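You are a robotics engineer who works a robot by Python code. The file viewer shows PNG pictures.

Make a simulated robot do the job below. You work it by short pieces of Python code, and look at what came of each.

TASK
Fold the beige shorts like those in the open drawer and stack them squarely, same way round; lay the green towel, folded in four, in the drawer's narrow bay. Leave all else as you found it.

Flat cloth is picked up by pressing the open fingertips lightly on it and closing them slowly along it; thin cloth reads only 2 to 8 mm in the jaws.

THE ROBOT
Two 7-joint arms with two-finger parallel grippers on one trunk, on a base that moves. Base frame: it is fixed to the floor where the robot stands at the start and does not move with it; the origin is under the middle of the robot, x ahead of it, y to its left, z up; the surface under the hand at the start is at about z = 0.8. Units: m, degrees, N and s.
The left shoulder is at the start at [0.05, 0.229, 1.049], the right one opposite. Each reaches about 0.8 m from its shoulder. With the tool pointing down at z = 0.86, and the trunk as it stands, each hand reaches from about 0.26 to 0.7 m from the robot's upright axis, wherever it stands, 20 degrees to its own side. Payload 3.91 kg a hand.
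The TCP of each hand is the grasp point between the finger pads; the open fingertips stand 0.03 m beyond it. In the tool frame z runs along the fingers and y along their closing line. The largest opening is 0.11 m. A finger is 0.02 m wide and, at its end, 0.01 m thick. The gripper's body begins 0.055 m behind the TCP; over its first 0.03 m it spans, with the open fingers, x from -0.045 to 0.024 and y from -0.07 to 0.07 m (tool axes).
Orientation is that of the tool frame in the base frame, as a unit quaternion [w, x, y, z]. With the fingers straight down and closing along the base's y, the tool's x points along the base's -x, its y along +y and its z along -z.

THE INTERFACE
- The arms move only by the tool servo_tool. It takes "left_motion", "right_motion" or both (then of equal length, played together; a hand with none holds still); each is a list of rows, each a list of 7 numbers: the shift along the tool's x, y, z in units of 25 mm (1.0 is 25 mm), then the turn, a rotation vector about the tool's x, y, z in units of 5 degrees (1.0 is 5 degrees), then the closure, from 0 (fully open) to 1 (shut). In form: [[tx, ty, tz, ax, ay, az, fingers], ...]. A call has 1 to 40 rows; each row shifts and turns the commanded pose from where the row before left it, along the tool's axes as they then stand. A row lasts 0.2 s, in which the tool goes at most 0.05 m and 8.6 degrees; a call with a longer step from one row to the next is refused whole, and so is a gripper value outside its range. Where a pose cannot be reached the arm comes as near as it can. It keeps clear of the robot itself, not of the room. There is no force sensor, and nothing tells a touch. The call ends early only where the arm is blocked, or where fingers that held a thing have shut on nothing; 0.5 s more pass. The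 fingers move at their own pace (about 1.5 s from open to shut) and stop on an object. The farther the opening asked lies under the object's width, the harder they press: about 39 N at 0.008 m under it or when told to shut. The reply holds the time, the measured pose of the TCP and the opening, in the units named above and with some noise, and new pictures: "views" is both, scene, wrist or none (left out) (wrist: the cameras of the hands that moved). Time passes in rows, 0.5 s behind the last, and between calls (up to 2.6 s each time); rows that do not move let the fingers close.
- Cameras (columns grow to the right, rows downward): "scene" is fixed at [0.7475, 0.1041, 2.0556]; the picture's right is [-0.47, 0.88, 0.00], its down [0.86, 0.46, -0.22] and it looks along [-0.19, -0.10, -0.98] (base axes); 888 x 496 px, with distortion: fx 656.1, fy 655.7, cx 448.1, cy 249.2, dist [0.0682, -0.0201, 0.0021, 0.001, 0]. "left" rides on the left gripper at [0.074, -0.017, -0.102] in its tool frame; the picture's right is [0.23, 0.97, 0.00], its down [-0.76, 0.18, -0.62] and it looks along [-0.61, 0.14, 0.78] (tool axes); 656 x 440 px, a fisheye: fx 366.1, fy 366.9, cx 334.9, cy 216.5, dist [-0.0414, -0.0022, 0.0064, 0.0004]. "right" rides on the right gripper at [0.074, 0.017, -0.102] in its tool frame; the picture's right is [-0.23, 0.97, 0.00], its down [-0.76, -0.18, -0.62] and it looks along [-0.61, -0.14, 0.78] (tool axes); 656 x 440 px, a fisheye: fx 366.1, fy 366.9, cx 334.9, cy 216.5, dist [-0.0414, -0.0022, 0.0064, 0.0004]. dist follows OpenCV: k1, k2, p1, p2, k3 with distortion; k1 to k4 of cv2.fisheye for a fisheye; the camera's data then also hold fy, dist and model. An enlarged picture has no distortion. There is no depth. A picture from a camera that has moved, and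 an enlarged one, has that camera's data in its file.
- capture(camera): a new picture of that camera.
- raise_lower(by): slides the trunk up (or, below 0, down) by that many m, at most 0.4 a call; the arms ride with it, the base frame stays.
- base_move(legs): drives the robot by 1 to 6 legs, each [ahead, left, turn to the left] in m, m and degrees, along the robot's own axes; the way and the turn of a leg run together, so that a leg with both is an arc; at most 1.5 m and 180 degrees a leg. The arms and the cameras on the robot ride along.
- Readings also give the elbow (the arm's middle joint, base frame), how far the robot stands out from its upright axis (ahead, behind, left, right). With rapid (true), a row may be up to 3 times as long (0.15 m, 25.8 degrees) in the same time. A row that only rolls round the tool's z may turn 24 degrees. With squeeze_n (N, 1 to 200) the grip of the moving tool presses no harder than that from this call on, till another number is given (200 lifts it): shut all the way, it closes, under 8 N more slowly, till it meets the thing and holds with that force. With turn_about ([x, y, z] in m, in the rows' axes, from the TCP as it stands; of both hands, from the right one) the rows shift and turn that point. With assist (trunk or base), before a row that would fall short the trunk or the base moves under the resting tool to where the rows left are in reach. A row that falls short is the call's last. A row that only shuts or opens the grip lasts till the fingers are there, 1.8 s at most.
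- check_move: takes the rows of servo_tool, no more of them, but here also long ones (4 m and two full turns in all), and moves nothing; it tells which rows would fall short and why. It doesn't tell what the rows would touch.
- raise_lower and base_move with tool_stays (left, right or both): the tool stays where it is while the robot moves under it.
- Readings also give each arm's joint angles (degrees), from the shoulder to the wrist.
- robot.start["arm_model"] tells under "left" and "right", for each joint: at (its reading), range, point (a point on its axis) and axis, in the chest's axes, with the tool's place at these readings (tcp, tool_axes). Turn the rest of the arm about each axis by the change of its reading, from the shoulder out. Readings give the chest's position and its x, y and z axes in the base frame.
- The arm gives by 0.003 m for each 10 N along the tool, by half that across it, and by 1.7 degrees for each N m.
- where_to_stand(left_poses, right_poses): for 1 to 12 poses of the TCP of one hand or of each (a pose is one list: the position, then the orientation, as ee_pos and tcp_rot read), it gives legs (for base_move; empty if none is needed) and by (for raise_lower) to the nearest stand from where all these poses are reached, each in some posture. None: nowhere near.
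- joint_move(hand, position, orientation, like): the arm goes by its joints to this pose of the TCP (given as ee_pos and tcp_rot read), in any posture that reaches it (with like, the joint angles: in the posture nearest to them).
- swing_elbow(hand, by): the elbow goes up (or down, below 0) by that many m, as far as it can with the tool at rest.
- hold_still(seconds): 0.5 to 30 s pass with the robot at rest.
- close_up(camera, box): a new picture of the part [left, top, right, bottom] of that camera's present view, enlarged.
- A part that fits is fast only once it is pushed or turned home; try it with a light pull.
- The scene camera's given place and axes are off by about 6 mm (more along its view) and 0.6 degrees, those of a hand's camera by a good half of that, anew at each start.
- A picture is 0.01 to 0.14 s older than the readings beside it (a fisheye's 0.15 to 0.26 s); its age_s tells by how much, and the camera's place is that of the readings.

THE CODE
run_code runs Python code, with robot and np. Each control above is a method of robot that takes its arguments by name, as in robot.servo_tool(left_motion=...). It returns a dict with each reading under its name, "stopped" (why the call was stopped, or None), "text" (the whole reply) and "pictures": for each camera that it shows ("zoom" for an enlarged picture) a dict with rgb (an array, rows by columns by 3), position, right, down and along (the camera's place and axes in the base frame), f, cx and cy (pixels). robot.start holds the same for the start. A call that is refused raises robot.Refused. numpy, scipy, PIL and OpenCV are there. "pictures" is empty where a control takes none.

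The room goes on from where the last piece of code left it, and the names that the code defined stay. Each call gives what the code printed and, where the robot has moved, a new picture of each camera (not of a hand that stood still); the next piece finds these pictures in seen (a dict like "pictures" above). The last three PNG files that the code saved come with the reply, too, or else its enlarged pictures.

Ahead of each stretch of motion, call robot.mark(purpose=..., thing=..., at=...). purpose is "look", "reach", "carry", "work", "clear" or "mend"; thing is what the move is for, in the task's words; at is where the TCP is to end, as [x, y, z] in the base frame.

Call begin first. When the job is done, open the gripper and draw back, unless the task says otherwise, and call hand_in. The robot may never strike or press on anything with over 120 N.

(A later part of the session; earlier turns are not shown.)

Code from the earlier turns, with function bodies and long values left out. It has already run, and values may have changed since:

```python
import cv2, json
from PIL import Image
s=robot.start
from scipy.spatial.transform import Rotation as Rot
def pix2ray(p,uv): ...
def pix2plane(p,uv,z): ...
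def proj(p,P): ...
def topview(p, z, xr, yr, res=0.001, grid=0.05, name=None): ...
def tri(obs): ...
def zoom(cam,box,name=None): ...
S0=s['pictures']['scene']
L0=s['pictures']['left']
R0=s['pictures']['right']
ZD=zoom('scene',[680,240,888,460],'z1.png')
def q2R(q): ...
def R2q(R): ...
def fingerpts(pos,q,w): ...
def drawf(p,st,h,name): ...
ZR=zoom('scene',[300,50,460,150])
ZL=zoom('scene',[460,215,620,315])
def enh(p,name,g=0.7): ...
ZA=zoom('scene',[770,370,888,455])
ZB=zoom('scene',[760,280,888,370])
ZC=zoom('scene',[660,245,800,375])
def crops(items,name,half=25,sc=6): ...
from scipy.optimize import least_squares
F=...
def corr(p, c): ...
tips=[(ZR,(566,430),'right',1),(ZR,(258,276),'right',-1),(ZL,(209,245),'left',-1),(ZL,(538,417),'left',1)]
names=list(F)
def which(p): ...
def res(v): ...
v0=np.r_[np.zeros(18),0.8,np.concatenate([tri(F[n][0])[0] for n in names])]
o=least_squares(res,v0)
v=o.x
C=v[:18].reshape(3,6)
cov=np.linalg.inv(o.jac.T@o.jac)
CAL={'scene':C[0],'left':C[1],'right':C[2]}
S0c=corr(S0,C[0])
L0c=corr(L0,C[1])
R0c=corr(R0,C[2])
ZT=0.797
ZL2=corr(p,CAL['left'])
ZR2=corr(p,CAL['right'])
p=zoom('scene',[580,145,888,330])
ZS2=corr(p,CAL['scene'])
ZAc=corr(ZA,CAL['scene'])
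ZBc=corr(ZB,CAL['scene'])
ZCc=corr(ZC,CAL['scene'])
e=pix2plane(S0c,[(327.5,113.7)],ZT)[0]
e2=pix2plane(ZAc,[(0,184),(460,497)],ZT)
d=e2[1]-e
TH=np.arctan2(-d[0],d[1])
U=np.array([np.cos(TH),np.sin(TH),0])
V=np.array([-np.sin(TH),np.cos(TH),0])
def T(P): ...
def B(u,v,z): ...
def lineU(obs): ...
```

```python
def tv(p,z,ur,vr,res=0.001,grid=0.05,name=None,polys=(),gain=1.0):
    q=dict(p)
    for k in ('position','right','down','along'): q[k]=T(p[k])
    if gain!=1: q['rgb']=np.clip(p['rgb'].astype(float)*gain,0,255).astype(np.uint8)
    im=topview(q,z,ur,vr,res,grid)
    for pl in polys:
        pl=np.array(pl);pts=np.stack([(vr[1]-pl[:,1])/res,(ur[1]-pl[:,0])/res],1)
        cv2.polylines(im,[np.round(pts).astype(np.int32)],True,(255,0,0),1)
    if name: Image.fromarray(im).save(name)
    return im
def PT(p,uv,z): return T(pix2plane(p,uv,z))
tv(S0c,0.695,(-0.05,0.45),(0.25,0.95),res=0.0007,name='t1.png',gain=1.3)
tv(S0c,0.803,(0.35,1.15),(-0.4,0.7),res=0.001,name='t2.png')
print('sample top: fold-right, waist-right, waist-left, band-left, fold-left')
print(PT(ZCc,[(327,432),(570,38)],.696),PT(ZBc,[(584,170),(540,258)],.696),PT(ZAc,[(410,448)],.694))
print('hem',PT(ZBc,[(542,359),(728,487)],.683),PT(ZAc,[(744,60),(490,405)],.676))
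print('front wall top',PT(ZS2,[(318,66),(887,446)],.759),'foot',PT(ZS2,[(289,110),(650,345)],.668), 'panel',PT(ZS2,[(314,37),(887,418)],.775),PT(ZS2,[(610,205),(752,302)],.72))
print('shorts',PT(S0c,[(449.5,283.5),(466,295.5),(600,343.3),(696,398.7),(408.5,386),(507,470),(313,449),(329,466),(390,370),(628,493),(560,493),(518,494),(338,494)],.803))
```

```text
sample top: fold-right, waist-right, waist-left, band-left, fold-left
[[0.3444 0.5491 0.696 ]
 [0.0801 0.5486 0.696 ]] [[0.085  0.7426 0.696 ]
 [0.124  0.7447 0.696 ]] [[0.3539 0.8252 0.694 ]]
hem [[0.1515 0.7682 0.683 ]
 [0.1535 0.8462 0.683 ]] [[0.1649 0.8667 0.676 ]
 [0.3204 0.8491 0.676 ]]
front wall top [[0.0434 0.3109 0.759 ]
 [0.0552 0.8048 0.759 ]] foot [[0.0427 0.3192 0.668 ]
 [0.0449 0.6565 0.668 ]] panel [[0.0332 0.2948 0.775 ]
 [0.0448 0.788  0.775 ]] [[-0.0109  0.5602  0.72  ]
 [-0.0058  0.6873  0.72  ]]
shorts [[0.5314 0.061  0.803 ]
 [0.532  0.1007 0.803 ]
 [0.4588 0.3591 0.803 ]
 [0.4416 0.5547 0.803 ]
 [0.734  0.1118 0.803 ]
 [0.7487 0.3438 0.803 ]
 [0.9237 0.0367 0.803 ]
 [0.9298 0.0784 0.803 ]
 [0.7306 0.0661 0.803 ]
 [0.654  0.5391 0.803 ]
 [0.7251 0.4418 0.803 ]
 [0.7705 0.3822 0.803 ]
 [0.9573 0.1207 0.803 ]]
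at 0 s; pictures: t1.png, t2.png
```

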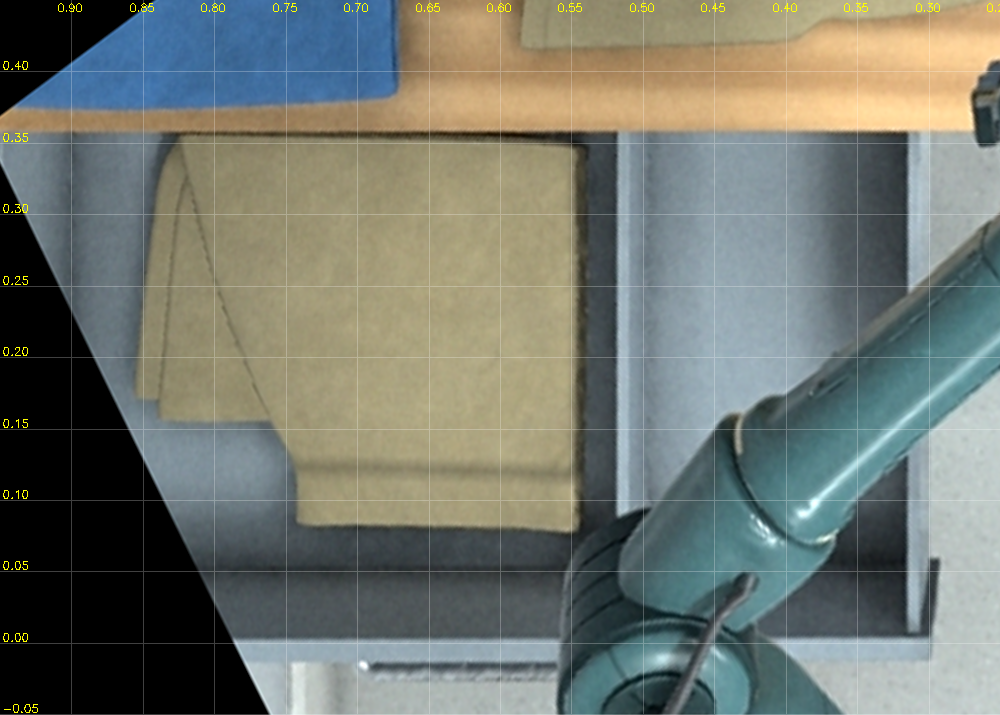

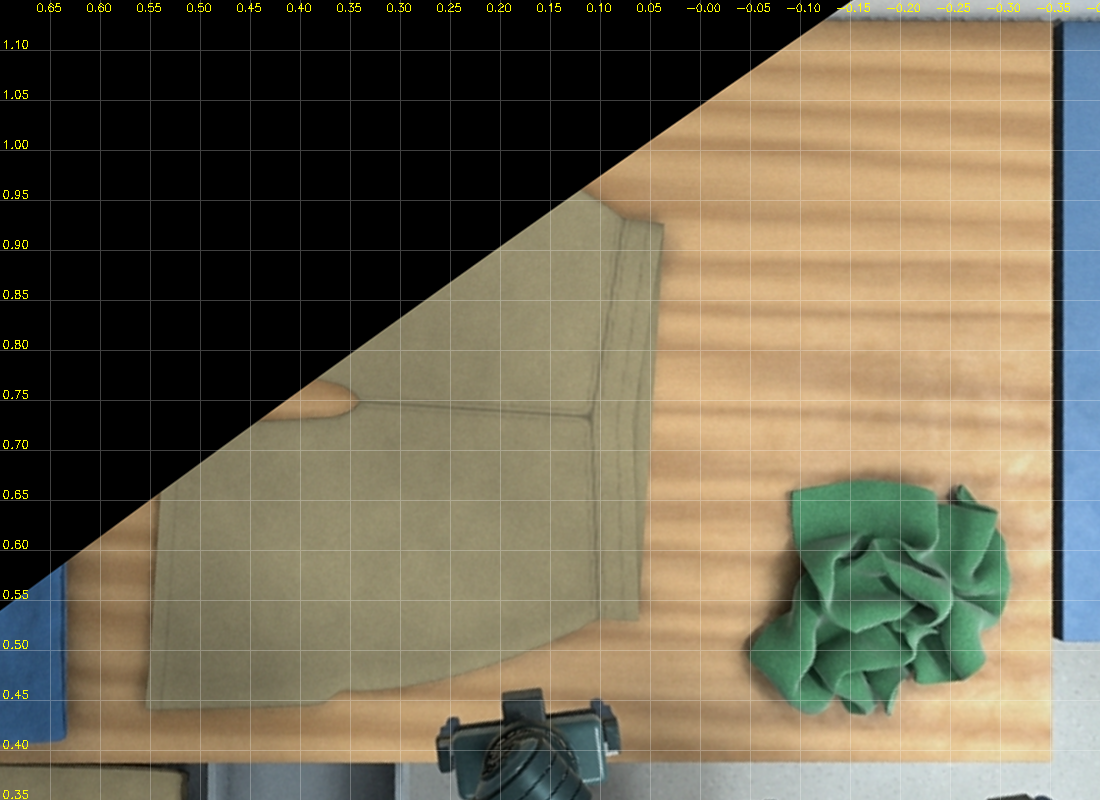

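```python
p=zoom('scene',[600,0,888,280],'z1.png')
p=zoom('scene',[400,0,720,240],'z2.png')
tv(S0c,0.0,(-1.0,0.6),(-1.2,1.4),res=0.0025,grid=0.1,name='t1.png');
```

```text
at 0 s; pictures: z1.png, z2.png, t1.png
```

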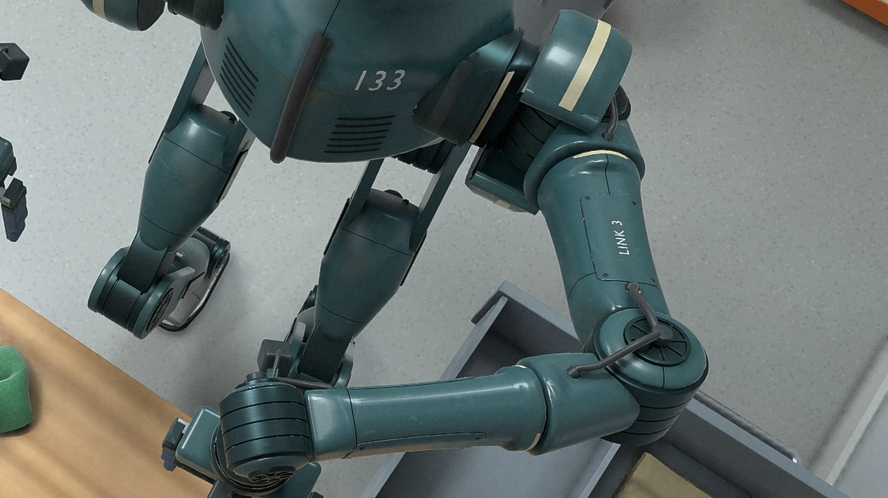

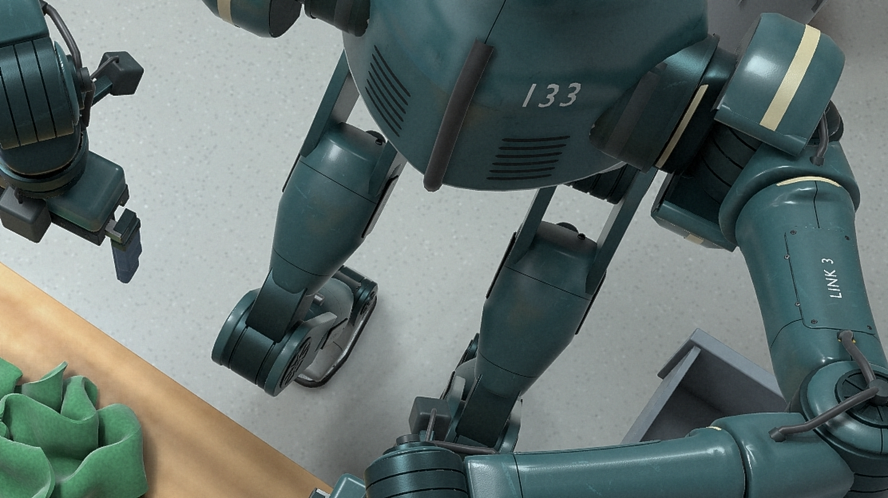

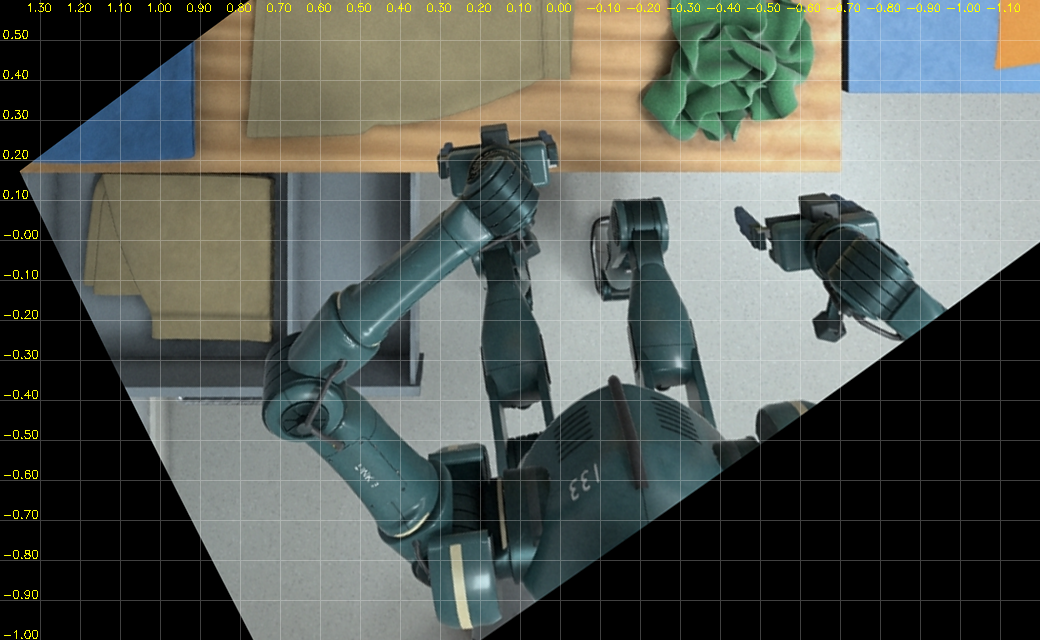

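```python
ZW=zoom('scene',[790,130,888,290],'z1.png')
p=zoom('scene',[740,0,888,130],'z2.png')
print({a:(b if a!='rgb' else b.shape) for a,b in p.items()})
p=zoom('left',[560,150,656,440],'z3.png')
```

```text
{'position': array([0.7475, 0.1041, 2.0556]), 'right': array([-0.4748,  0.8801,  0.    ]), 'down': array([ 0.8589,  0.4634, -0.2183]), 'along': array([-0.1921, -0.1037, -0.9759]), 'f': 2548.4, 'cx': -839.4, 'cy': 951.5, 'age_s': 0.036, 'rgb': (498, 888, 3)}
at 0 s; pictures: z1.png, z2.png, z3.png
```

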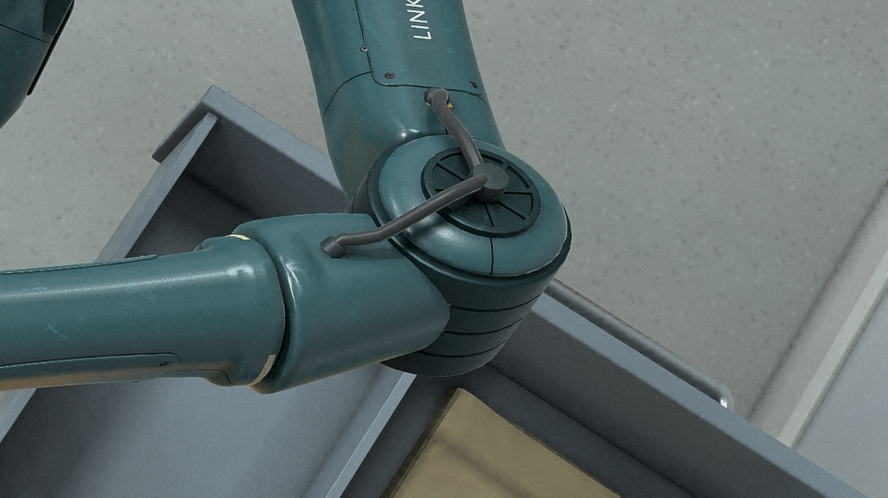

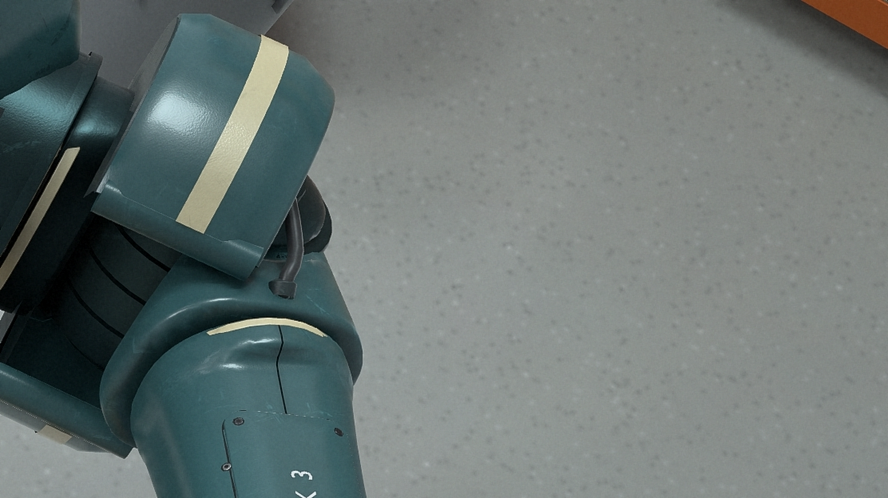

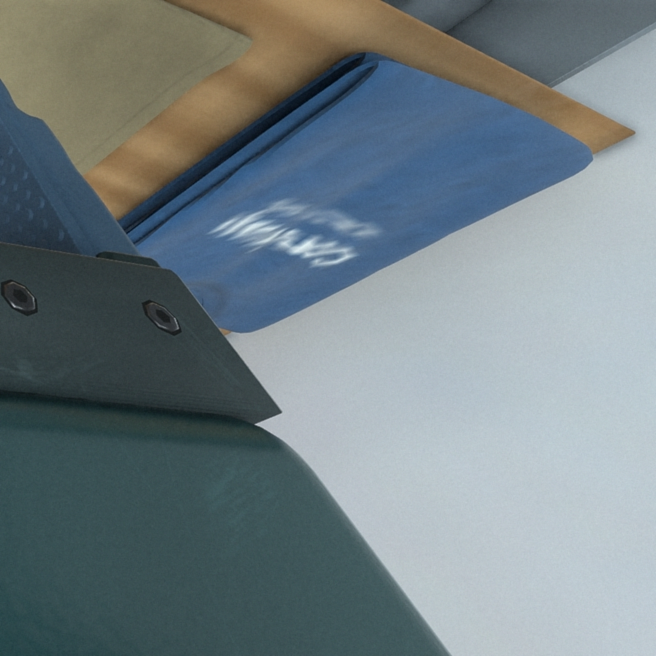

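```python
AM=s['arm_model']
def rod(a,t):
    K=np.array([[0,-a[2],a[1]],[a[2],0,-a[0]],[-a[1],a[0],0]]);return np.eye(3)+np.sin(t)*K+(1-np.cos(t))*K@K
for h in AM:
    m=AM[h];m['A']=np.array(m['axis'])/np.linalg.norm(m['axis'],axis=1,keepdims=True);m['P']=np.array(m['point']);m['rng']=np.array(m['range'])
    u_,_,vt=np.linalg.svd(np.array(m['tool_axes']).T);m['R0']=u_@vt
def fk(h,q):
    m=AM[h];R=np.eye(3);t=np.zeros(3);ax=[];pt=[]
    for i in range(7):
        ax.append(R@m['A'][i]);pt.append(R@m['P'][i]+t)
        Ri=rod(m['A'][i],np.radians(q[i]-m['at'][i]))
        t=R@(m['P'][i]-Ri@m['P'][i])+t;R=R@Ri
    return R@np.array(m['tcp'])+t,R@m['R0'],np.array(ax),np.array(pt)
def Rz(a): return rod(np.array([0,0,1.]),np.radians(a))
def ik(h,p,R,q0,chest,it=60,center=0.0):
    # chest=(pos,Rc)
    m=AM[h];pc=chest[1].T@(p-chest[0]);Rc=chest[1].T@R;q=np.array(q0,float)
    lo,hi=m['rng'][:,0]+3,m['rng'][:,1]-3
    for k in range(it):
        x,Rx,ax,pt=fk(h,q)
        e=np.r_[pc-x,0.3*Rot.from_matrix(Rc@Rx.T).as_rotvec()]
        if np.linalg.norm(e)<2e-4 and k>2: break
        J=np.vstack([np.cross(ax,x-pt).T,0.3*ax.T])
        w=np.ones(7)
        for _ in range(3):
            Jw=J*w;Ji=Jw.T@np.linalg.inv(Jw@Jw.T+1e-4*np.eye(6))
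            dq=np.degrees(Ji@e)*w
            if center and k<it//2:
                z=(2*q-lo-hi)/(hi-lo);g=-center*z**5*w
                dq+=(np.eye(7)-Ji@Jw)@g
            bad=((q+dq>hi)&(dq>0))|((q+dq<lo)&(dq<0))
            if not (bad&(w>0)&((q>=hi-.5)|(q<=lo+.5))).any():break
            w[bad&((q>=hi-.5)|(q<=lo+.5))]=0
        q=np.clip(q+dq*min(1,15/(np.abs(dq).max()+1e-9)),lo,hi)
    x,Rx,ax,pt=fk(h,q)
    return q,np.linalg.norm(pc-x),np.degrees(Rot.from_matrix(Rc@Rx.T).magnitude()),chest[1]@pt[3]+chest[0]
RD=np.diag([-1.,1,-1])
THd=np.degrees(TH)
def ori(yaw,tilt=0,tdir=0):
    # yaw in table frame; fingers lean by tilt toward table direction tdir
    a=np.radians(tdir+THd);dv=np.array([np.cos(a),np.sin(a),0])
    return rod(np.cross([0,0,-1.],dv),np.radians(tilt))@Rz(yaw+THd)@RD
def chestat(u,v,hd,z=1.049): return (B(u,v,z),Rz(hd+THd))
def sim(h,q,wps,n=8,verbose=True):
    p0,R0_,c0=wps[0]
    for p1,R1,c1 in wps[1:]:
        rv=Rot.from_matrix(R1@R0_.T).as_rotvec();rc=Rot.from_matrix(c1[1]@c0[1].T).as_rotvec();we=0
        for t in np.linspace(0,1,n+1)[1:]:
            q,ep,er,el=ik(h,p0+(p1-p0)*t,Rot.from_rotvec(rv*t).as_matrix()@R0_,q,(c0[0]+(c1[0]-c0[0])*t,Rot.from_rotvec(rc*t).as_matrix()@c0[1]),center=6);we=max(we,ep)
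        if verbose: print(h,np.round(T(p1),2),np.round(q),'err %.3f %.1f worst %.3f'%(ep,er,we),'elbow',np.round(T(el),2))
        p0,R0_,c0=p1,R1,c1
    return q
c0=(np.array(s['chest position']),np.eye(3));c1=chestat(.15,.04,-5)
for yw in (90,-90):
    print('yaw',yw)
    sim('left',s['left_joint angles'],[(np.array(s['left_ee_pos']),q2R(s['left_tcp_rot']),c0),(B(.455,.535,.83),ori(yw*.999),c0),(B(.35,.5,1.15),ori(yw),c0),(B(.5,.5,1.1),ori(yw),c1),(B(.76,.49,.85),ori(yw),c1)])
    sim('right',s['right_joint angles'],[(np.array(s['right_ee_pos']),q2R(s['right_tcp_rot']),c0),(B(.545,.08,.83),ori(yw*.999),c0),(B(.42,.05,1.03),ori(yw),c0),(B(.57,.05,1.0),ori(yw),c1),(B(.68,.04,.85),ori(yw),c1)])
```

```text
yaw 90
left [0.45 0.54 0.83] [  97.   60. -107.   67.  -83.   81.  -91.] err 0.000 0.0 worst 0.000 elbow [0.16 0.51 1.06]
left [0.35 0.5  1.15] [ 157.   55. -137.   73.  -62.  112.  -89.] err 0.000 0.0 worst 0.000 elbow [0.08 0.49 1.22]
left [0.5 0.5 1.1] [ 167.   71. -143.   90.  -70.  112.  -73.] err 0.059 0.6 worst 0.059 elbow [0.29 0.55 1.15]
left [0.76 0.49 0.85] [  97.   47. -111.   41.  -75.   83.  -93.] err 0.000 0.0 worst 0.020 elbow [0.46 0.46 1.07]
right [0.55 0.08 0.83] [ -63.  144.   57.  119.  -95.   51. -169.] err 0.158 24.1 worst 0.158 elbow [ 0.34 -0.36  1.16]
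right [0.42 0.05 1.03] [ -63.  144.   91.  118.  -70.   85. -169.] err 0.094 15.5 worst 0.145 elbow [ 0.33 -0.36  1.17]
right [0.57 0.05 1.  ] [ -63.  144.   88.  127.  -76.   75. -169.] err 0.126 22.5 worst 0.126 elbow [ 0.4  -0.38  1.17]
right [0.68 0.04 0.85] [ -63.  144.   59.  125. -102.   50. -169.] err 0.167 28.8 worst 0.167 elbow [ 0.4  -0.38  1.16]
yaw -90
left [0.45 0.54 0.83] [ 102.   49. -144.   99. -140.   38. -169.] err 0.173 41.4 worst 0.173 elbow [0.2  0.48 1.08]
left [0.35 0.5  1.15] [ 166.   45. -144.  136.  -82.   75. -169.] err 0.236 50.7 worst 0.236 elbow [0.06 0.45 1.27]
left [0.5 0.5 1.1] [ 138.   70.  -91.  134.  -53.  112. -169.] err 0.227 28.2 worst 0.241 elbow [0.33 0.54 1.14]
left [0.76 0.49 0.85] [ 112.   61. -144.  107. -140.   44. -169.] err 0.148 44.0 worst 0.223 elbow [0.4  0.52 1.09]
right [0.55 0.08 0.83] [-63. 144.  58. 106. -74.  55. -21.] err 0.157 15.7 worst 0.157 elbow [ 0.34 -0.36  1.16]
right [0.42 0.05 1.03] [-63. 144.  88. 109. -65.  86.  -9.] err 0.084 10.2 worst 0.143 elbow [ 0.33 -0.36  1.17]
right [0.57 0.05 1.  ] [-63. 144.  84. 114. -67.  77. -18.] err 0.116 13.8 worst 0.116 elbow [ 0.4  -0.38  1.17]
right [0.68 0.04 0.85] [-63. 144.  62. 109. -74.  56. -29.] err 0.166 16.9 worst 0.166 elbow [ 0.4  -0.38  1.16]
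at 0 s; pictures: none, as the robot has not moved
```

```python
rng=np.random.default_rng(0)
def allik(h,p,R,c,n=60):
    m=AM[h];out=[]
    for _ in range(n):
        q,ep,er,el=ik(h,p,R,rng.uniform(m['rng'][:,0],m['rng'][:,1]),c,it=80,center=4)
        if ep<.002 and er<1 and all(np.abs(q-o_[0]).max()>25 for o_ in out): out.append((q,el))
    out.sort(key=lambda o_:o_[1][2])
    for q,el in out: print(h,np.round(q),np.round(T(el),2))
    return out
for yw in (90,-90):
    print(yw);allik('right',B(.545,.08,.83),ori(yw),c0)
    allik('left',B(.455,.535,.83),ori(yw),c0)
```

```text
90
right [  66.   -6.  -47.   57. -137.  109.  142.] [ 0.36 -0.14  0.94]
right [  69.   -4.  -53.   57.   50. -106.  -36.] [ 0.36 -0.15  0.95]
right [  77.    1.  -72.   57. -110.   97.  150.] [ 0.38 -0.17  0.99]
right [ 90.   2. -97.  57.  94. -84. -28.] [ 0.39 -0.17  1.05]
right [ 104.   -3. -125.   57.  123.  -70.  -33.] [ 0.37 -0.15  1.11]
right [ 111.  -10. -142.   57.  -36.   63.  139.] [ 0.36 -0.12  1.14]
left [  51.   46.  -21.   67.   48. -111.   80.] [0.18 0.47 0.93]
left [  64.    2.   52.   67.  -49. -111.   30.] [0.3  0.3  0.93]
left [  70.   -2.   63.   67.  120.  105. -154.] [0.31 0.28 0.95]
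left [  60.   54.  -44.   67. -114.  102.  -94.] [0.16 0.5  0.97]
left [ 64.  56. -52.  67.  71. -99.  87.] [0.16 0.5  0.98]
left [ 78.  -5.  77.  67. -75. -97.  22.] [0.32 0.27 0.99]
left [ 75.  60. -72.  67. -99.  92. -91.] [0.16 0.51 1.01]
left [  98.   60. -110.   67.  -81.   80.  -91.] [0.16 0.51 1.07]
left [  96.   -4.  106.   67. -102.  -78.   22.] [0.33 0.27 1.08]
left [ 109.   56. -129.   67.  109.  -74.   88.] [0.17 0.5  1.1 ]
left [ 114.   54. -138.   67.  -65.   70.  -94.] [0.17 0.5  1.11]
left [ 110.    3.  131.   67.   51.   63. -151.] [0.31 0.3  1.14]
left [ -57.  138.   14.   67.  -40.   59. -103.] [0.2  0.46 1.16]
left [-56. 140.  11.  67. 144. -58.  75.] [0.2  0.45 1.17]
-90
right [  63.   -9.  -40.   57.   34. -111.  139.] [ 0.35 -0.13  0.93]
right [  64.   -8.  -42.   57. -144.  111.  -41.] [ 0.35 -0.13  0.93]
right [ 87.   2. -91.  57. -92.  88. -28.] [ 0.39 -0.17  1.03]
right [  92.    2. -101.   57.   98.  -82.  151.] [ 0.39 -0.17  1.06]
right [ 108.   -6. -133.   57.  133.  -66.  144.] [ 0.37 -0.14  1.13]
right [ 110.   -8. -139.   57.  -41.   64.  -39.] [ 0.36 -0.13  1.14]
left [  53.   47.  -25.   67. -128.  109.   82.] [0.17 0.48 0.93]
left [ 71.  -2.  65.  67. 117. 104.  25.] [0.31 0.28 0.96]
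left [  59.   54.  -42.   67.   65. -103.  -94.] [0.16 0.5  0.96]
left [  65.   57.  -54.   67. -108.   98.   88.] [0.16 0.5  0.98]
left [  96.   60. -105.   67.  -83.   82.   89.] [0.16 0.51 1.06]
left [ 102.   59. -115.   67.  102.  -78.  -91.] [0.16 0.51 1.08]
left [ 96.  -4. 106.  67.  78.  78.  22.] [0.33 0.27 1.08]
left [ 115.   53. -140.   67.  -64.   70.   86.] [0.17 0.5  1.12]
left [-63. 129.  34.  67. -59.  67.  84.] [0.18 0.49 1.13]
left [-61. 131.  29.  67. 125. -65. -97.] [0.18 0.48 1.14]
left [111.   4. 133.  67.  49.  62.  30.] [0.31 0.31 1.15]
left [-56. 143.   5.  67. -29.  56.  71.] [0.21 0.44 1.17]
at 0 s; pictures: none, as the robot has not moved
```

```python
from scipy.interpolate import PchipInterpolator
from scipy.spatial.transform import Slerp
ST=s
CMD={h:[np.array(s[h+'_ee_pos']),q2R(s[h+'_tcp_rot']),0.0] for h in ('left','right')}
def upd(r):
    global ST
    if 'left_ee_pos' in r: ST=r
    return r
def meas(h): return np.array(ST[h+'_ee_pos']),q2R(ST[h+'_tcp_rot'])
def sync(h):
    CMD[h][0],CMD[h][1]=meas(h)
def show(r=None):
    r=r or ST
    print('t',r.get('time_s'),'stopped',r.get('stopped'),'base',r['robot x, y, heading'],'chest z',r['chest position'][2],'out',r['stands out'])
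    for h in ('left','right'):
        p=np.array(r[h+'_ee_pos']);R=q2R(r[h+'_tcp_rot'])
        print(' ',h,T(p),'err mm',np.round(1000*T(p-CMD[h][0]),1),'deg %.1f'%np.degrees(Rot.from_matrix(R@CMD[h][1].T).magnitude()),'w',r[h+'_gripper_width'],r[h+'_joint angles'],'elb',np.round(T(r[h+'_elbow']),2))
def gw(w): return float(np.clip(1-w/0.11,0,1))
def curve(h,wps,knots=None,start=None):
    # wps: list of (pos,R,closure); returns function of t in [0,1]
    P=[start or CMD[h]]+list(wps)
    P=[list(x) for x in P]
    for i in range(1,len(P)):
        for j in range(3):
            if P[i][j] is None:P[i][j]=P[i-1][j]
    if knots is None:
        L=[max(np.linalg.norm(P[i+1][0]-P[i][0])/.04,np.degrees(Rot.from_matrix(P[i+1][1]@P[i][1].T).magnitude())/7,.3) for i in range(len(P)-1)]
        knots=np.r_[0,np.cumsum(L)]/sum(L)
    f=PchipInterpolator(knots,np.array([x[0] for x in P]));sl=Slerp(knots,Rot.from_matrix([x[1] for x in P]))
    return lambda t:(f(t),sl(float(np.clip(t,0,knots[-1]))).as_matrix(),float(np.interp(t,knots,[x[2] for x in P])))
def torows(start,poses):
    p,R=start[0],start[1];rows=[]
    for p1,R1,g in poses:
        rows.append([*(R.T@(p1-p)/.025),*(np.degrees(Rot.from_matrix(R.T@R1).as_rotvec())/5),float(np.clip(g,0,1))]);p,R=p1,R1
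    return [[float(x) for x in r] for r in rows]
def ease(n,k=2):
    w=np.ones(n)
    for i in range(min(k,n//3)): w[i]=w[-1-i]=(i+1)/(k+1)
    return np.minimum(np.cumsum(w)/w.sum(),1)
def plan(left=None,right=None,vmax=.035,wmax=7.5,knots=None,nmin=1,k=2):
    cs={h:curve(h,w,knots) for h,w in (('left',left),('right',right)) if w}
    n=nmin
    while True:
        ps={h:[c(t) for t in ease(n,k)] for h,c in cs.items()};rows={h:np.array(torows(CMD[h],ps[h])) for h in cs}
        if all(np.linalg.norm(r[:,:3],axis=1).max()*.025<=vmax and np.linalg.norm(r[:,3:6],axis=1).max()*5<=wmax for r in rows.values()):break
        n+=1
    return ps
def play(ps,check=False,**kw):
    n=len(next(iter(ps.values())))
    if check:
        assert n<=40
        r=robot.check_move(**{h+'_motion':torows(CMD[h],p) for h,p in ps.items()});print(n,'rows:',r['text']);return r
    for i in range(0,n,40):
        r=upd(robot.servo_tool(**{h+'_motion':torows(CMD[h],p[i:i+40]) for h,p in ps.items()},**kw))
        for h,p in ps.items(): CMD[h]=list(p[i:i+40][-1])
        if r['stopped']:
            print('STOPPED',r['text'])
            for h in ps: sync(h)
            break
    return r
def go(left=None,right=None,check=False,vmax=.035,wmax=7.5,knots=None,nmin=1,k=2,**kw):
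    return play(plan(left,right,vmax,wmax,knots,nmin,k),check,**kw)
def cam(name):
    return corr(robot.capture(camera=name)['pictures'][name],CAL[name])
go(right=[(B(.545,.08,.90),ori(-89),.4)],check=True)
go(left=[(B(.455,.535,.90),ori(90),.4)],check=True)
qR=[90,2,-97,57,94,-84,-28]
qR,ep,er,el=ik('right',B(.53,.06,.93),ori(90),qR,c0);print(qR,ep)
for t in np.linspace(0,1,11):
    q=np.array(s['right_joint angles'])*(1-t)+qR*t;x,R_,ax,pt=fk('right',q);print(np.round(T(x+c0[0]),2),np.round(T(pt[3]+c0[0]),2),np.round(R_[:,2],2))
sim('right',qR,[(B(.53,.06,.93),ori(90),c0),(B(.545,.08,.83),ori(90),c0),(B(.44,.05,1.03),ori(90),c0),(B(.57,.05,1.0),ori(90),c1),(B(.68,.04,.85),ori(90),c1),(B(.5,.04,.85),ori(0),c1)]);
```

```text
15 rows: right hand would fall short: row 7, 8, 9, 10, 11, 12, 13, 14, 15 (row 7: joint 1, 2 at its end (1 is at the shoulder); short by 0.003 m and 1.0 degrees; another posture of the arm reaches the last pose; with assist the robot looks for a place from which the rows are in reach)
14 rows: every row is in reach
[ 99.6897   7.5201 -92.3583  64.9535  99.1674 -93.0778 -25.2138] 4.436045524682981e-06
[ 0.4  -0.19  1.05] [ 0.2  -0.41  1.26] [-0.01  0.   -1.  ]
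[ 0.44 -0.2   1.1 ] [ 0.16 -0.46  1.23] [ 0.25  0.52 -0.82]
[ 0.49 -0.25  1.16] [ 0.13 -0.5   1.17] [ 0.57  0.74 -0.36]
[ 0.55 -0.34  1.19] [ 0.13 -0.52  1.1 ] [0.8 0.6 0.1]
[ 0.6  -0.41  1.16] [ 0.15 -0.52  1.03] [0.92 0.27 0.3 ]
[ 0.67 -0.42  1.08] [ 0.19 -0.5   0.98] [0.98 0.04 0.17]
[ 0.72 -0.34  0.99] [ 0.25 -0.46  0.96] [ 0.99  0.05 -0.13]
[ 0.73 -0.2   0.93] [ 0.31 -0.41  0.96] [ 0.86  0.23 -0.45]
[ 0.69 -0.07  0.91] [ 0.36 -0.34  0.99] [ 0.59  0.37 -0.72]
[0.61 0.02 0.91] [ 0.38 -0.27  1.04] [ 0.26  0.3  -0.92]
[0.53 0.06 0.93] [ 0.38 -0.2   1.1 ] [ 0.  0. -1.]
right [0.55 0.08 0.83] [ 89.   2. -95.  57.  93. -85. -28.] err 0.000 0.0 worst 0.000 elbow [ 0.39 -0.17  1.04]
right [0.44 0.05 1.03] [112.  13. -88.  83. 111. -99. -11.] err 0.000 0.0 worst 0.000 elbow [ 0.37 -0.24  1.16]
right [0.57 0.05 1.  ] [112.   6. -91.  84. 112. -93. -17.] err 0.000 0.0 worst 0.000 elbow [ 0.47 -0.23  1.17]
right [0.68 0.04 0.85] [ 94.  -1. -99.  59.  98. -85. -36.] err 0.000 0.0 worst 0.000 elbow [ 0.49 -0.19  1.07]
right [0.5  0.04 0.85] [ 98.  11. -99. 107.  95. -81.  90.] err 0.000 0.0 worst 0.000 elbow [ 0.48 -0.26  1.09]
at 0 s; pictures: scene
```

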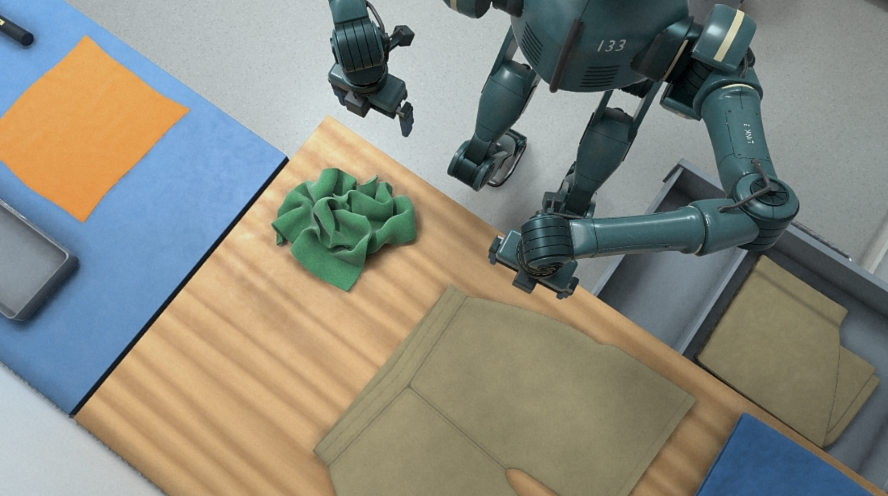

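```python
robot.mark(purpose='reach',thing='beige shorts, hem corner',at=list(B(.462,.537,.826)))
go(left=[(B(.47,.40,.97),ori(60),gw(.07)),(B(.462,.537,.885),ori(88),gw(.046))]);show()
robot.mark(purpose='reach',thing='beige shorts, waist corner',at=list(B(.552,.08,.826)))
try:
    upd(robot.joint_move(hand='right',position=list(B(.545,.075,.93)),orientation=R2q(ori(88)),like=[float(x) for x in qR]))
    CMD['right']=[B(.545,.075,.93),ori(88),0.];print(ST['text'])
except robot.Refused as e: print('refused',e)
show()
```

```text
t 4.1 stopped None base [0.0005, 0.001, -0.3] chest z 1.0485 out [0.59, 0.3, 0.54, 0.5]
  left [0.4623 0.5376 0.8852] err mm [0.3 0.6 0.2] deg 0.2 w 0.0451 [106.6, 57.6, -113.0, 64.7, -78.1, 85.8, -94.6] elb [0.16 0.51 1.09]
  right [ 0.4022 -0.1866  1.0478] err mm [0. 0. 0.] deg 0.0 w 0.11 [-20.9, 137.0, 39.4, 111.3, -46.2, 82.8, -136.9] elb [ 0.2  -0.41  1.26]
time_s: 11.4
left_ee_pos: [0.5268, 0.4743, 0.8852]
left_tcp_rot: [0.0, -0.646, 0.763, -0.001]
left_gripper_width: 0.0451
left_joint angles: [106.6, 57.6, -113.0, 64.7, -78.1, 85.7, -94.6]
left_elbow: [0.2261, 0.4809, 1.093]
right_ee_pos: [0.5505, 0.0049, 0.9303]
right_tcp_rot: [-0.001, -0.648, 0.761, 0.003]
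right_gripper_width: 0.11
right_joint angles: [96.9, 2.7, -87.7, 55.9, 94.5, -96.1, -27.2]
right_elbow: [0.358, -0.2231, 1.0869]
trunk travel left (down, up): [-0.269, 0.234]
robot x, y, heading: [0.0005, 0.001, -0.3]
stands out: [0.62, 0.3, 0.54, 0.3]
chest position: [0.0001, 0.0001, 1.0488]
chest axes: [[1.0, 0.0, 0.0], [0.0, 1.0, 0.0], [0.0, 0.0, 1.0]]
t 11.4 stopped None base [0.0005, 0.001, -0.3] chest z 1.0488 out [0.62, 0.3, 0.54, 0.3]
  left [0.4623 0.5374 0.8852] err mm [0.3 0.4 0.2] deg 0.2 w 0.0451 [106.6, 57.6, -113.0, 64.7, -78.1, 85.7, -94.6] elb [0.16 0.51 1.09]
  right [0.5454 0.0748 0.9303] err mm [ 0.4 -0.2  0.3] deg 0.4 w 0.11 [96.9, 2.7, -87.7, 55.9, 94.5, -96.1, -27.2] elb [ 0.38 -0.18  1.09]
at 11 s; pictures: scene, right, left
```

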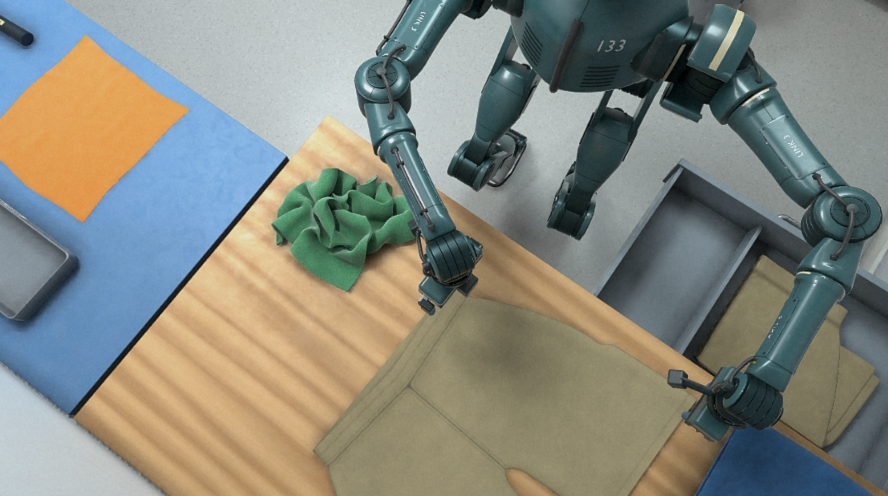

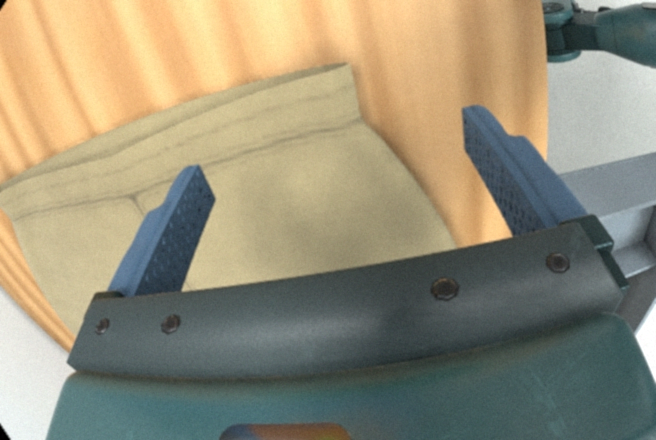

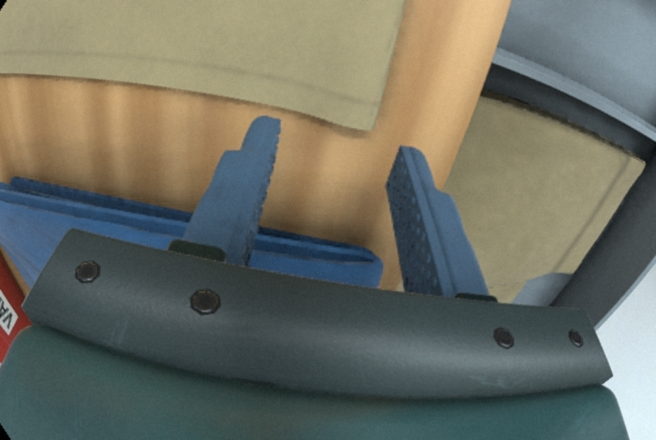

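```python
L1r=seen['left'];R1r=seen['right'];S1r=seen['scene']
L1=corr(L1r,CAL['left']);R1=corr(R1r,CAL['right'])
it=[(L1,(371,130)),(R1,(347,65)),(R1,(361,118)),(R1,(134,196)),(L1,(644,162)),(S0,(313,449)),(R1,(12,219)),(S0,(329,466))]
crops(it,'z1.png',half=15,sc=7)
print(PT(L1,[(371,130)],.802),PT(R1,[(347,65),(361,118),(134,196)],.802))
print(tri([(L1,(371,130)),(L0c,(620,166))]),tri([(R1,(361,118)),(R0c,(571.5,149.5))]),tri([(R1,(134,196)),(L0c,(207.7,237.5))]))
tv(L1,.802,(0.35,0.85),(0.35,0.9),res=0.0008,name='t1.png');tv(R1,.802,(0.35,1.0),(-0.1,0.5),res=0.0008,name='t2.png');
```

```text
[[0.4407 0.5486 0.802 ]] [[0.5317 0.0689 0.802 ]
 [0.5319 0.1079 0.802 ]
 [0.7317 0.1173 0.802 ]]
(array([0.5068, 0.4846, 0.8114]), [array([2.2, 1.5]), array([-0.8,  0.5])]) (array([0.5427, 0.0393, 0.7967]), [array([-2.5, -2.5]), array([ 1.6, -0.6])]) (array([0.7302, 0.0194, 0.8127]), [array([ 0.2, -0.1]), array([-0. ,  0.1])])
at 11 s; pictures: z1.png, t1.png, t2.png
```

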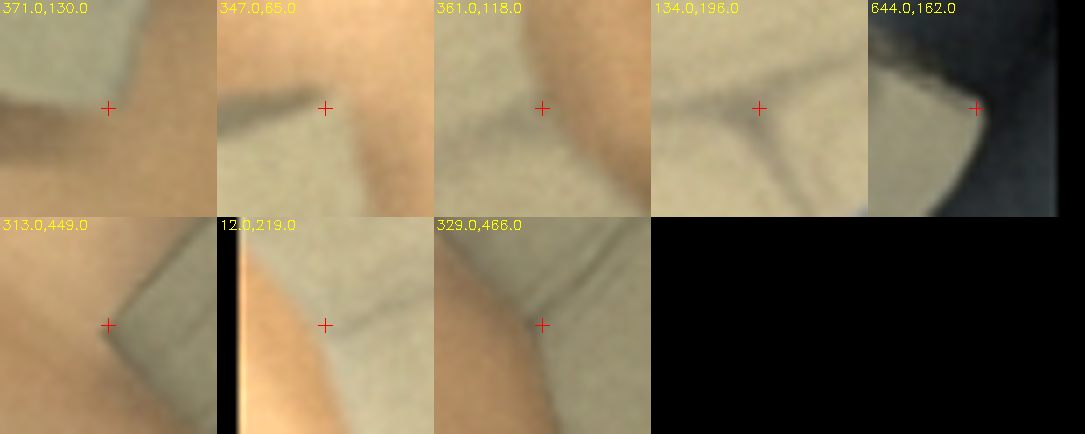

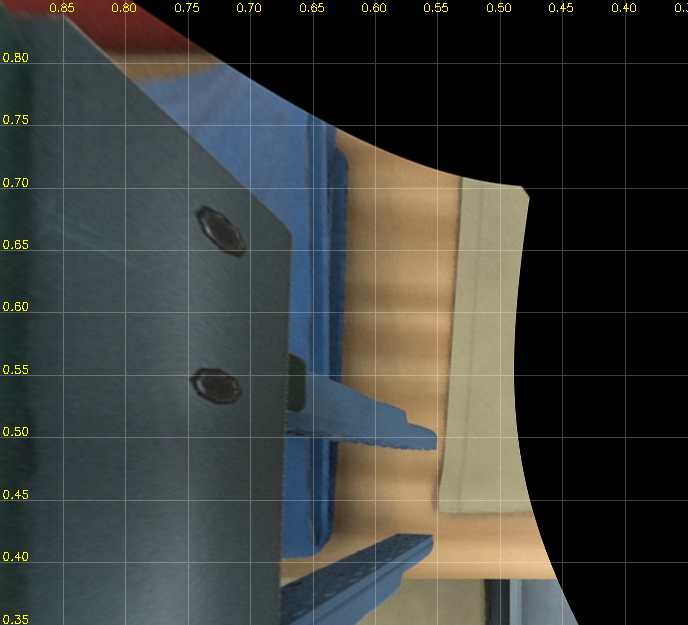

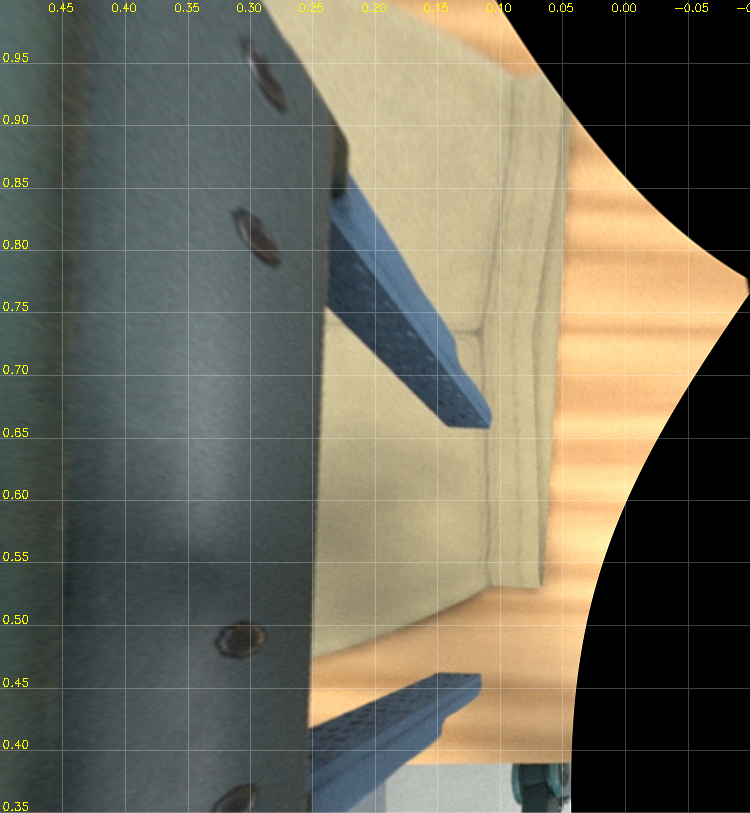

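```python
F['hem'][0].append((L1r,(372.3,130)));F['wc'][0].append((R1r,(348.5,65)));F['ws'][0].append((R1r,(361,119.5)));F['wm'][0].append((R1r,(133,197)))
F['wf']=([(S0,(327.7,465.5)),(R1r,(12.5,221))],0.006)
F['pile']=([(S0,tuple(proj(S0,pix2plane(ZC,[(570,38)],.696))[0])),(L1r,(645,161.5))],None)
names=list(F);VW=[S0,L0,R0,L1r,R1r];CI=[0,1,2,1,2]
def vi(p): return [i for i,q in enumerate(VW) if q is p][0]
def res(v):
    C=v[:18].reshape(3,6);zt=v[18];O=v[19:43].reshape(4,6);X=v[43:].reshape(-1,3);r=[]
    r+=list(C[0,:3]/np.radians(.7))+list(C[0,3:]/.007)
    for i in (1,2): r+=list(C[i,:3]/np.radians(.4))+list(C[i,3:]/.0035)
    r+=list(O[:,:3].ravel()/np.radians(.3))+list(O[:,3:].ravel()/.0025)
    cams=[corr(p,C[CI[i]]+(O[i-1] if i else 0)) for i,p in enumerate(VW)]
    for n,x in zip(names,X):
        for p,uv in F[n][0]: r+=list((proj(cams[vi(p)],x)[0]-uv)/0.8)
        if F[n][1] is not None: r.append((x[2]-zt-F[n][1])/0.002)
    for p,uv,h,sy in tips:
        P=np.array(s[h+'_ee_pos'])+q2R(s[h+'_tcp_rot'])@np.array([-.01,sy*.06,.03])
        r+=list((proj(corr(p,C[0]),P)[0]-uv)/12)
    return np.array(r)
v0=np.r_[np.zeros(18),0.8,np.zeros(24),np.concatenate([tri(F[n][0])[0] for n in names])]
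o=least_squares(res,v0);v=o.x
C=v[:18].reshape(3,6);print(np.degrees(C[:,:3]),C[:,3:],v[18],o.cost);print(v[19:43].reshape(4,6))
cov=np.linalg.inv(o.jac.T@o.jac);print('sd z',cov[18,18]**.5)
for n,x in zip(names,v[43:].reshape(-1,3)):print(n,T(x))
```

```text
[[ 1.2717 -0.1176 -0.0309]
 [-0.2189 -0.2326 -0.099 ]
 [-0.2232  0.0142  0.3395]] [[ 0.003  -0.0001  0.0027]
 [-0.0001  0.0038  0.0041]
 [ 0.0009  0.0013  0.001 ]] 0.7991736038356971 13.578817643434597
[[ 0.0007 -0.0008 -0.0032  0.0003 -0.0003  0.0012]
 [-0.0043  0.002  -0.0003  0.0006  0.0024  0.0023]
 [-0.0028 -0.0014  0.0022 -0.0003  0.0023  0.0008]
 [ 0.0021 -0.0018  0.0037 -0.0001 -0.0018 -0.0018]]
sd z 0.0040182674118641164
tc [ 0.3859 -0.3536  0.7988]
wc [0.5297 0.0608 0.8057]
ws [0.531  0.1009 0.8044]
hem [0.4413 0.5509 0.8064]
tw [ 0.6581 -0.092   0.8051]
wm [0.7323 0.1093 0.8033]
notch [0.4591 0.3559 0.8049]
or1 [ 0.5435 -0.5891  0.7967]
wf [0.9275 0.078  0.8067]
pile [0.0844 0.5418 0.704 ]
at 11 s; pictures: none, as the robot has not moved
```

```python
CAL={'scene':C[0],'left':C[1],'right':C[2]};ZT=0.799
S0c=corr(S0,C[0])
robot.mark(purpose='reach',thing='beige shorts, near corners',at=list(B(.466,.533,.831)))
go(left=[(B(.466,.533,.85),ori(87),gw(.046)),(B(.466,.533,.834),None,None)],right=[(B(.556,.083,.85),ori(87),gw(.046)),(B(.556,.083,.834),None,None)],knots=[0,.7,1],nmin=8);show()
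go(left=[(B(.466,.533,.830),None,None)],right=[(B(.556,.083,.830),None,None)],nmin=2);show()
```

```text
t 13.2 stopped None base [0.0005, 0.001, -0.3] chest z 1.0497 out [0.62, 0.3, 0.54, 0.3]
  left [0.4658 0.5334 0.834 ] err mm [-0.2  0.4  0. ] deg 0.3 w 0.0451 [100.4, 56.9, -113.4, 64.5, -78.3, 79.2, -94.6] elb [0.17 0.5  1.08]
  right [0.5558 0.0827 0.8343] err mm [-0.2 -0.3  0.3] deg 0.3 w 0.0464 [88.7, 0.2, -93.2, 51.9, 90.7, -86.8, -27.9] elb [ 0.38 -0.16  1.04]
t 13.9 stopped None base [0.0005, 0.001, -0.3] chest z 1.0498 out [0.62, 0.3, 0.54, 0.3]
  left [0.4655 0.5333 0.8312] err mm [-0.5  0.3  1.2] deg 0.4 w 0.0451 [100.0, 56.8, -113.4, 64.5, -78.3, 78.8, -94.6] elb [0.17 0.5  1.07]
  right [0.5555 0.0827 0.8333] err mm [-0.5 -0.3  3.3] deg 0.4 w 0.0464 [88.5, 0.3, -93.2, 51.9, 90.5, -86.5, -27.8] elb [ 0.38 -0.16  1.04]
at 14 s; pictures: scene, right, left
```

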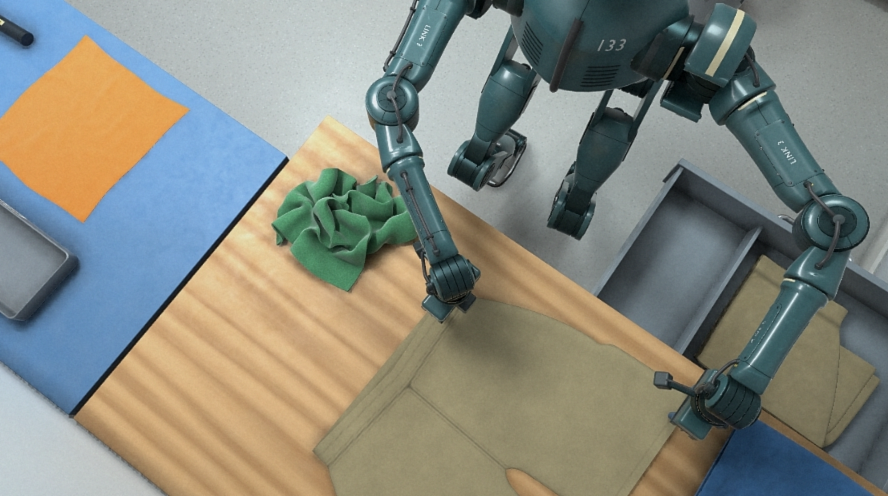

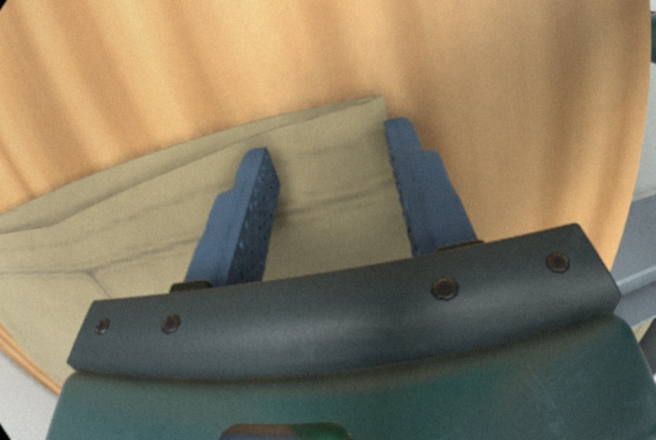

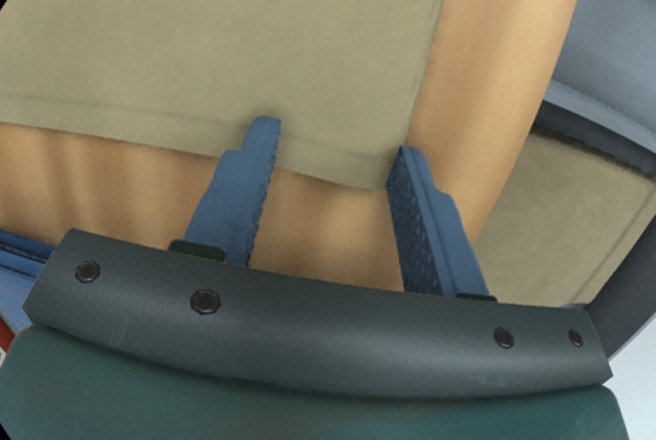

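```python
robot.mark(purpose='work',thing='beige shorts, pinch and fold leg over leg',at=list(B(.466,.533,.83)))
go(left=[(B(.466,.533,.829),None,1.)],right=[(B(.556,.083,.831),None,1.)],nmin=10,k=0);show()
go(left=[(B(.462,.532,.865),None,1.)],right=[(B(.554,.083,.865),None,1.)],nmin=4);show()
```

```text
t 22.7 stopped None base [0.0005, 0.001, -0.3] chest z 1.0497 out [0.62, 0.3, 0.54, 0.3]
  left [0.466  0.5329 0.8307] err mm [-0.  -0.1  1.7] deg 0.4 w 0.0024 [99.8, 56.8, -113.2, 64.4, -78.3, 78.8, -95.1] elb [0.17 0.5  1.07]
  right [0.5558 0.0835 0.8337] err mm [-0.2  0.5  2.7] deg 0.2 w 0.0088 [88.4, 0.3, -92.9, 52.0, 90.4, -86.5, -28.0] elb [ 0.38 -0.16  1.04]
t 23.9 stopped None base [0.0005, 0.001, -0.3] chest z 1.0497 out [0.62, 0.3, 0.54, 0.3]
  left [0.4623 0.5317 0.8655] err mm [ 0.3 -0.3  0.5] deg 0.3 w 0.0024 [103.8, 58.1, -112.1, 66.4, -79.0, 83.4, -94.3] elb [0.16 0.51 1.08]
  right [0.5542 0.0835 0.8647] err mm [ 0.2  0.5 -0.3] deg 0.1 w 0.0088 [91.0, 0.8, -90.9, 53.0, 91.3, -89.7, -27.4] elb [ 0.38 -0.17  1.05]
at 24 s; pictures: scene, right, left
```

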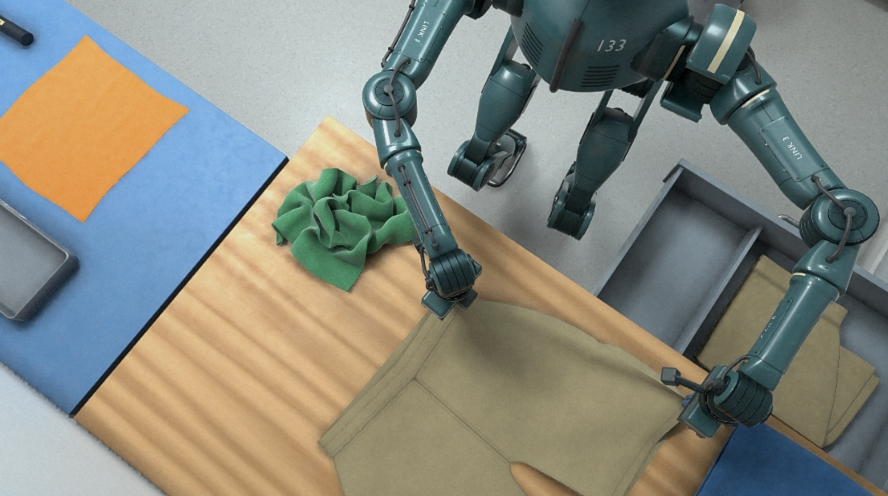

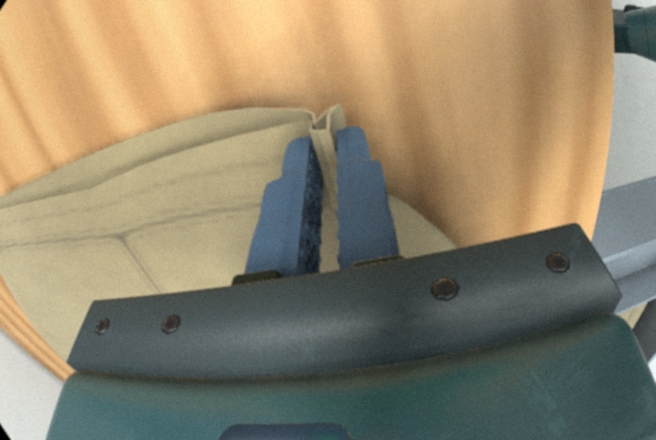

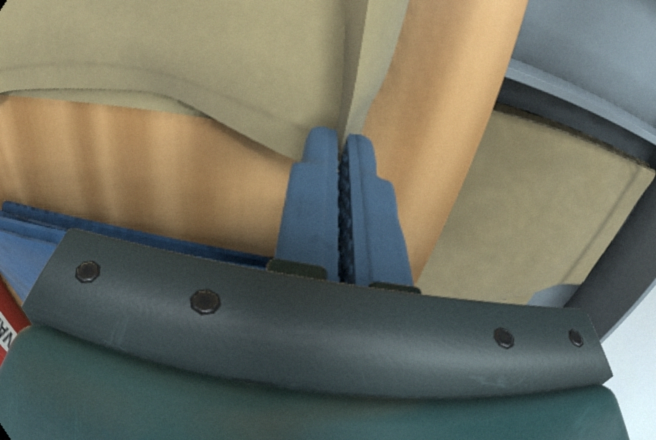

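```python
zoom('left',[270,80,420,230],'z1.png');zoom('right',[260,80,410,230],'z2.png')
tv(cam('scene'),0.803,(0.35,1.15),(-0.4,0.7),res=0.001,name='t2.png');
```

```text
at 24 s; pictures: z1.png, z2.png, t2.png
```

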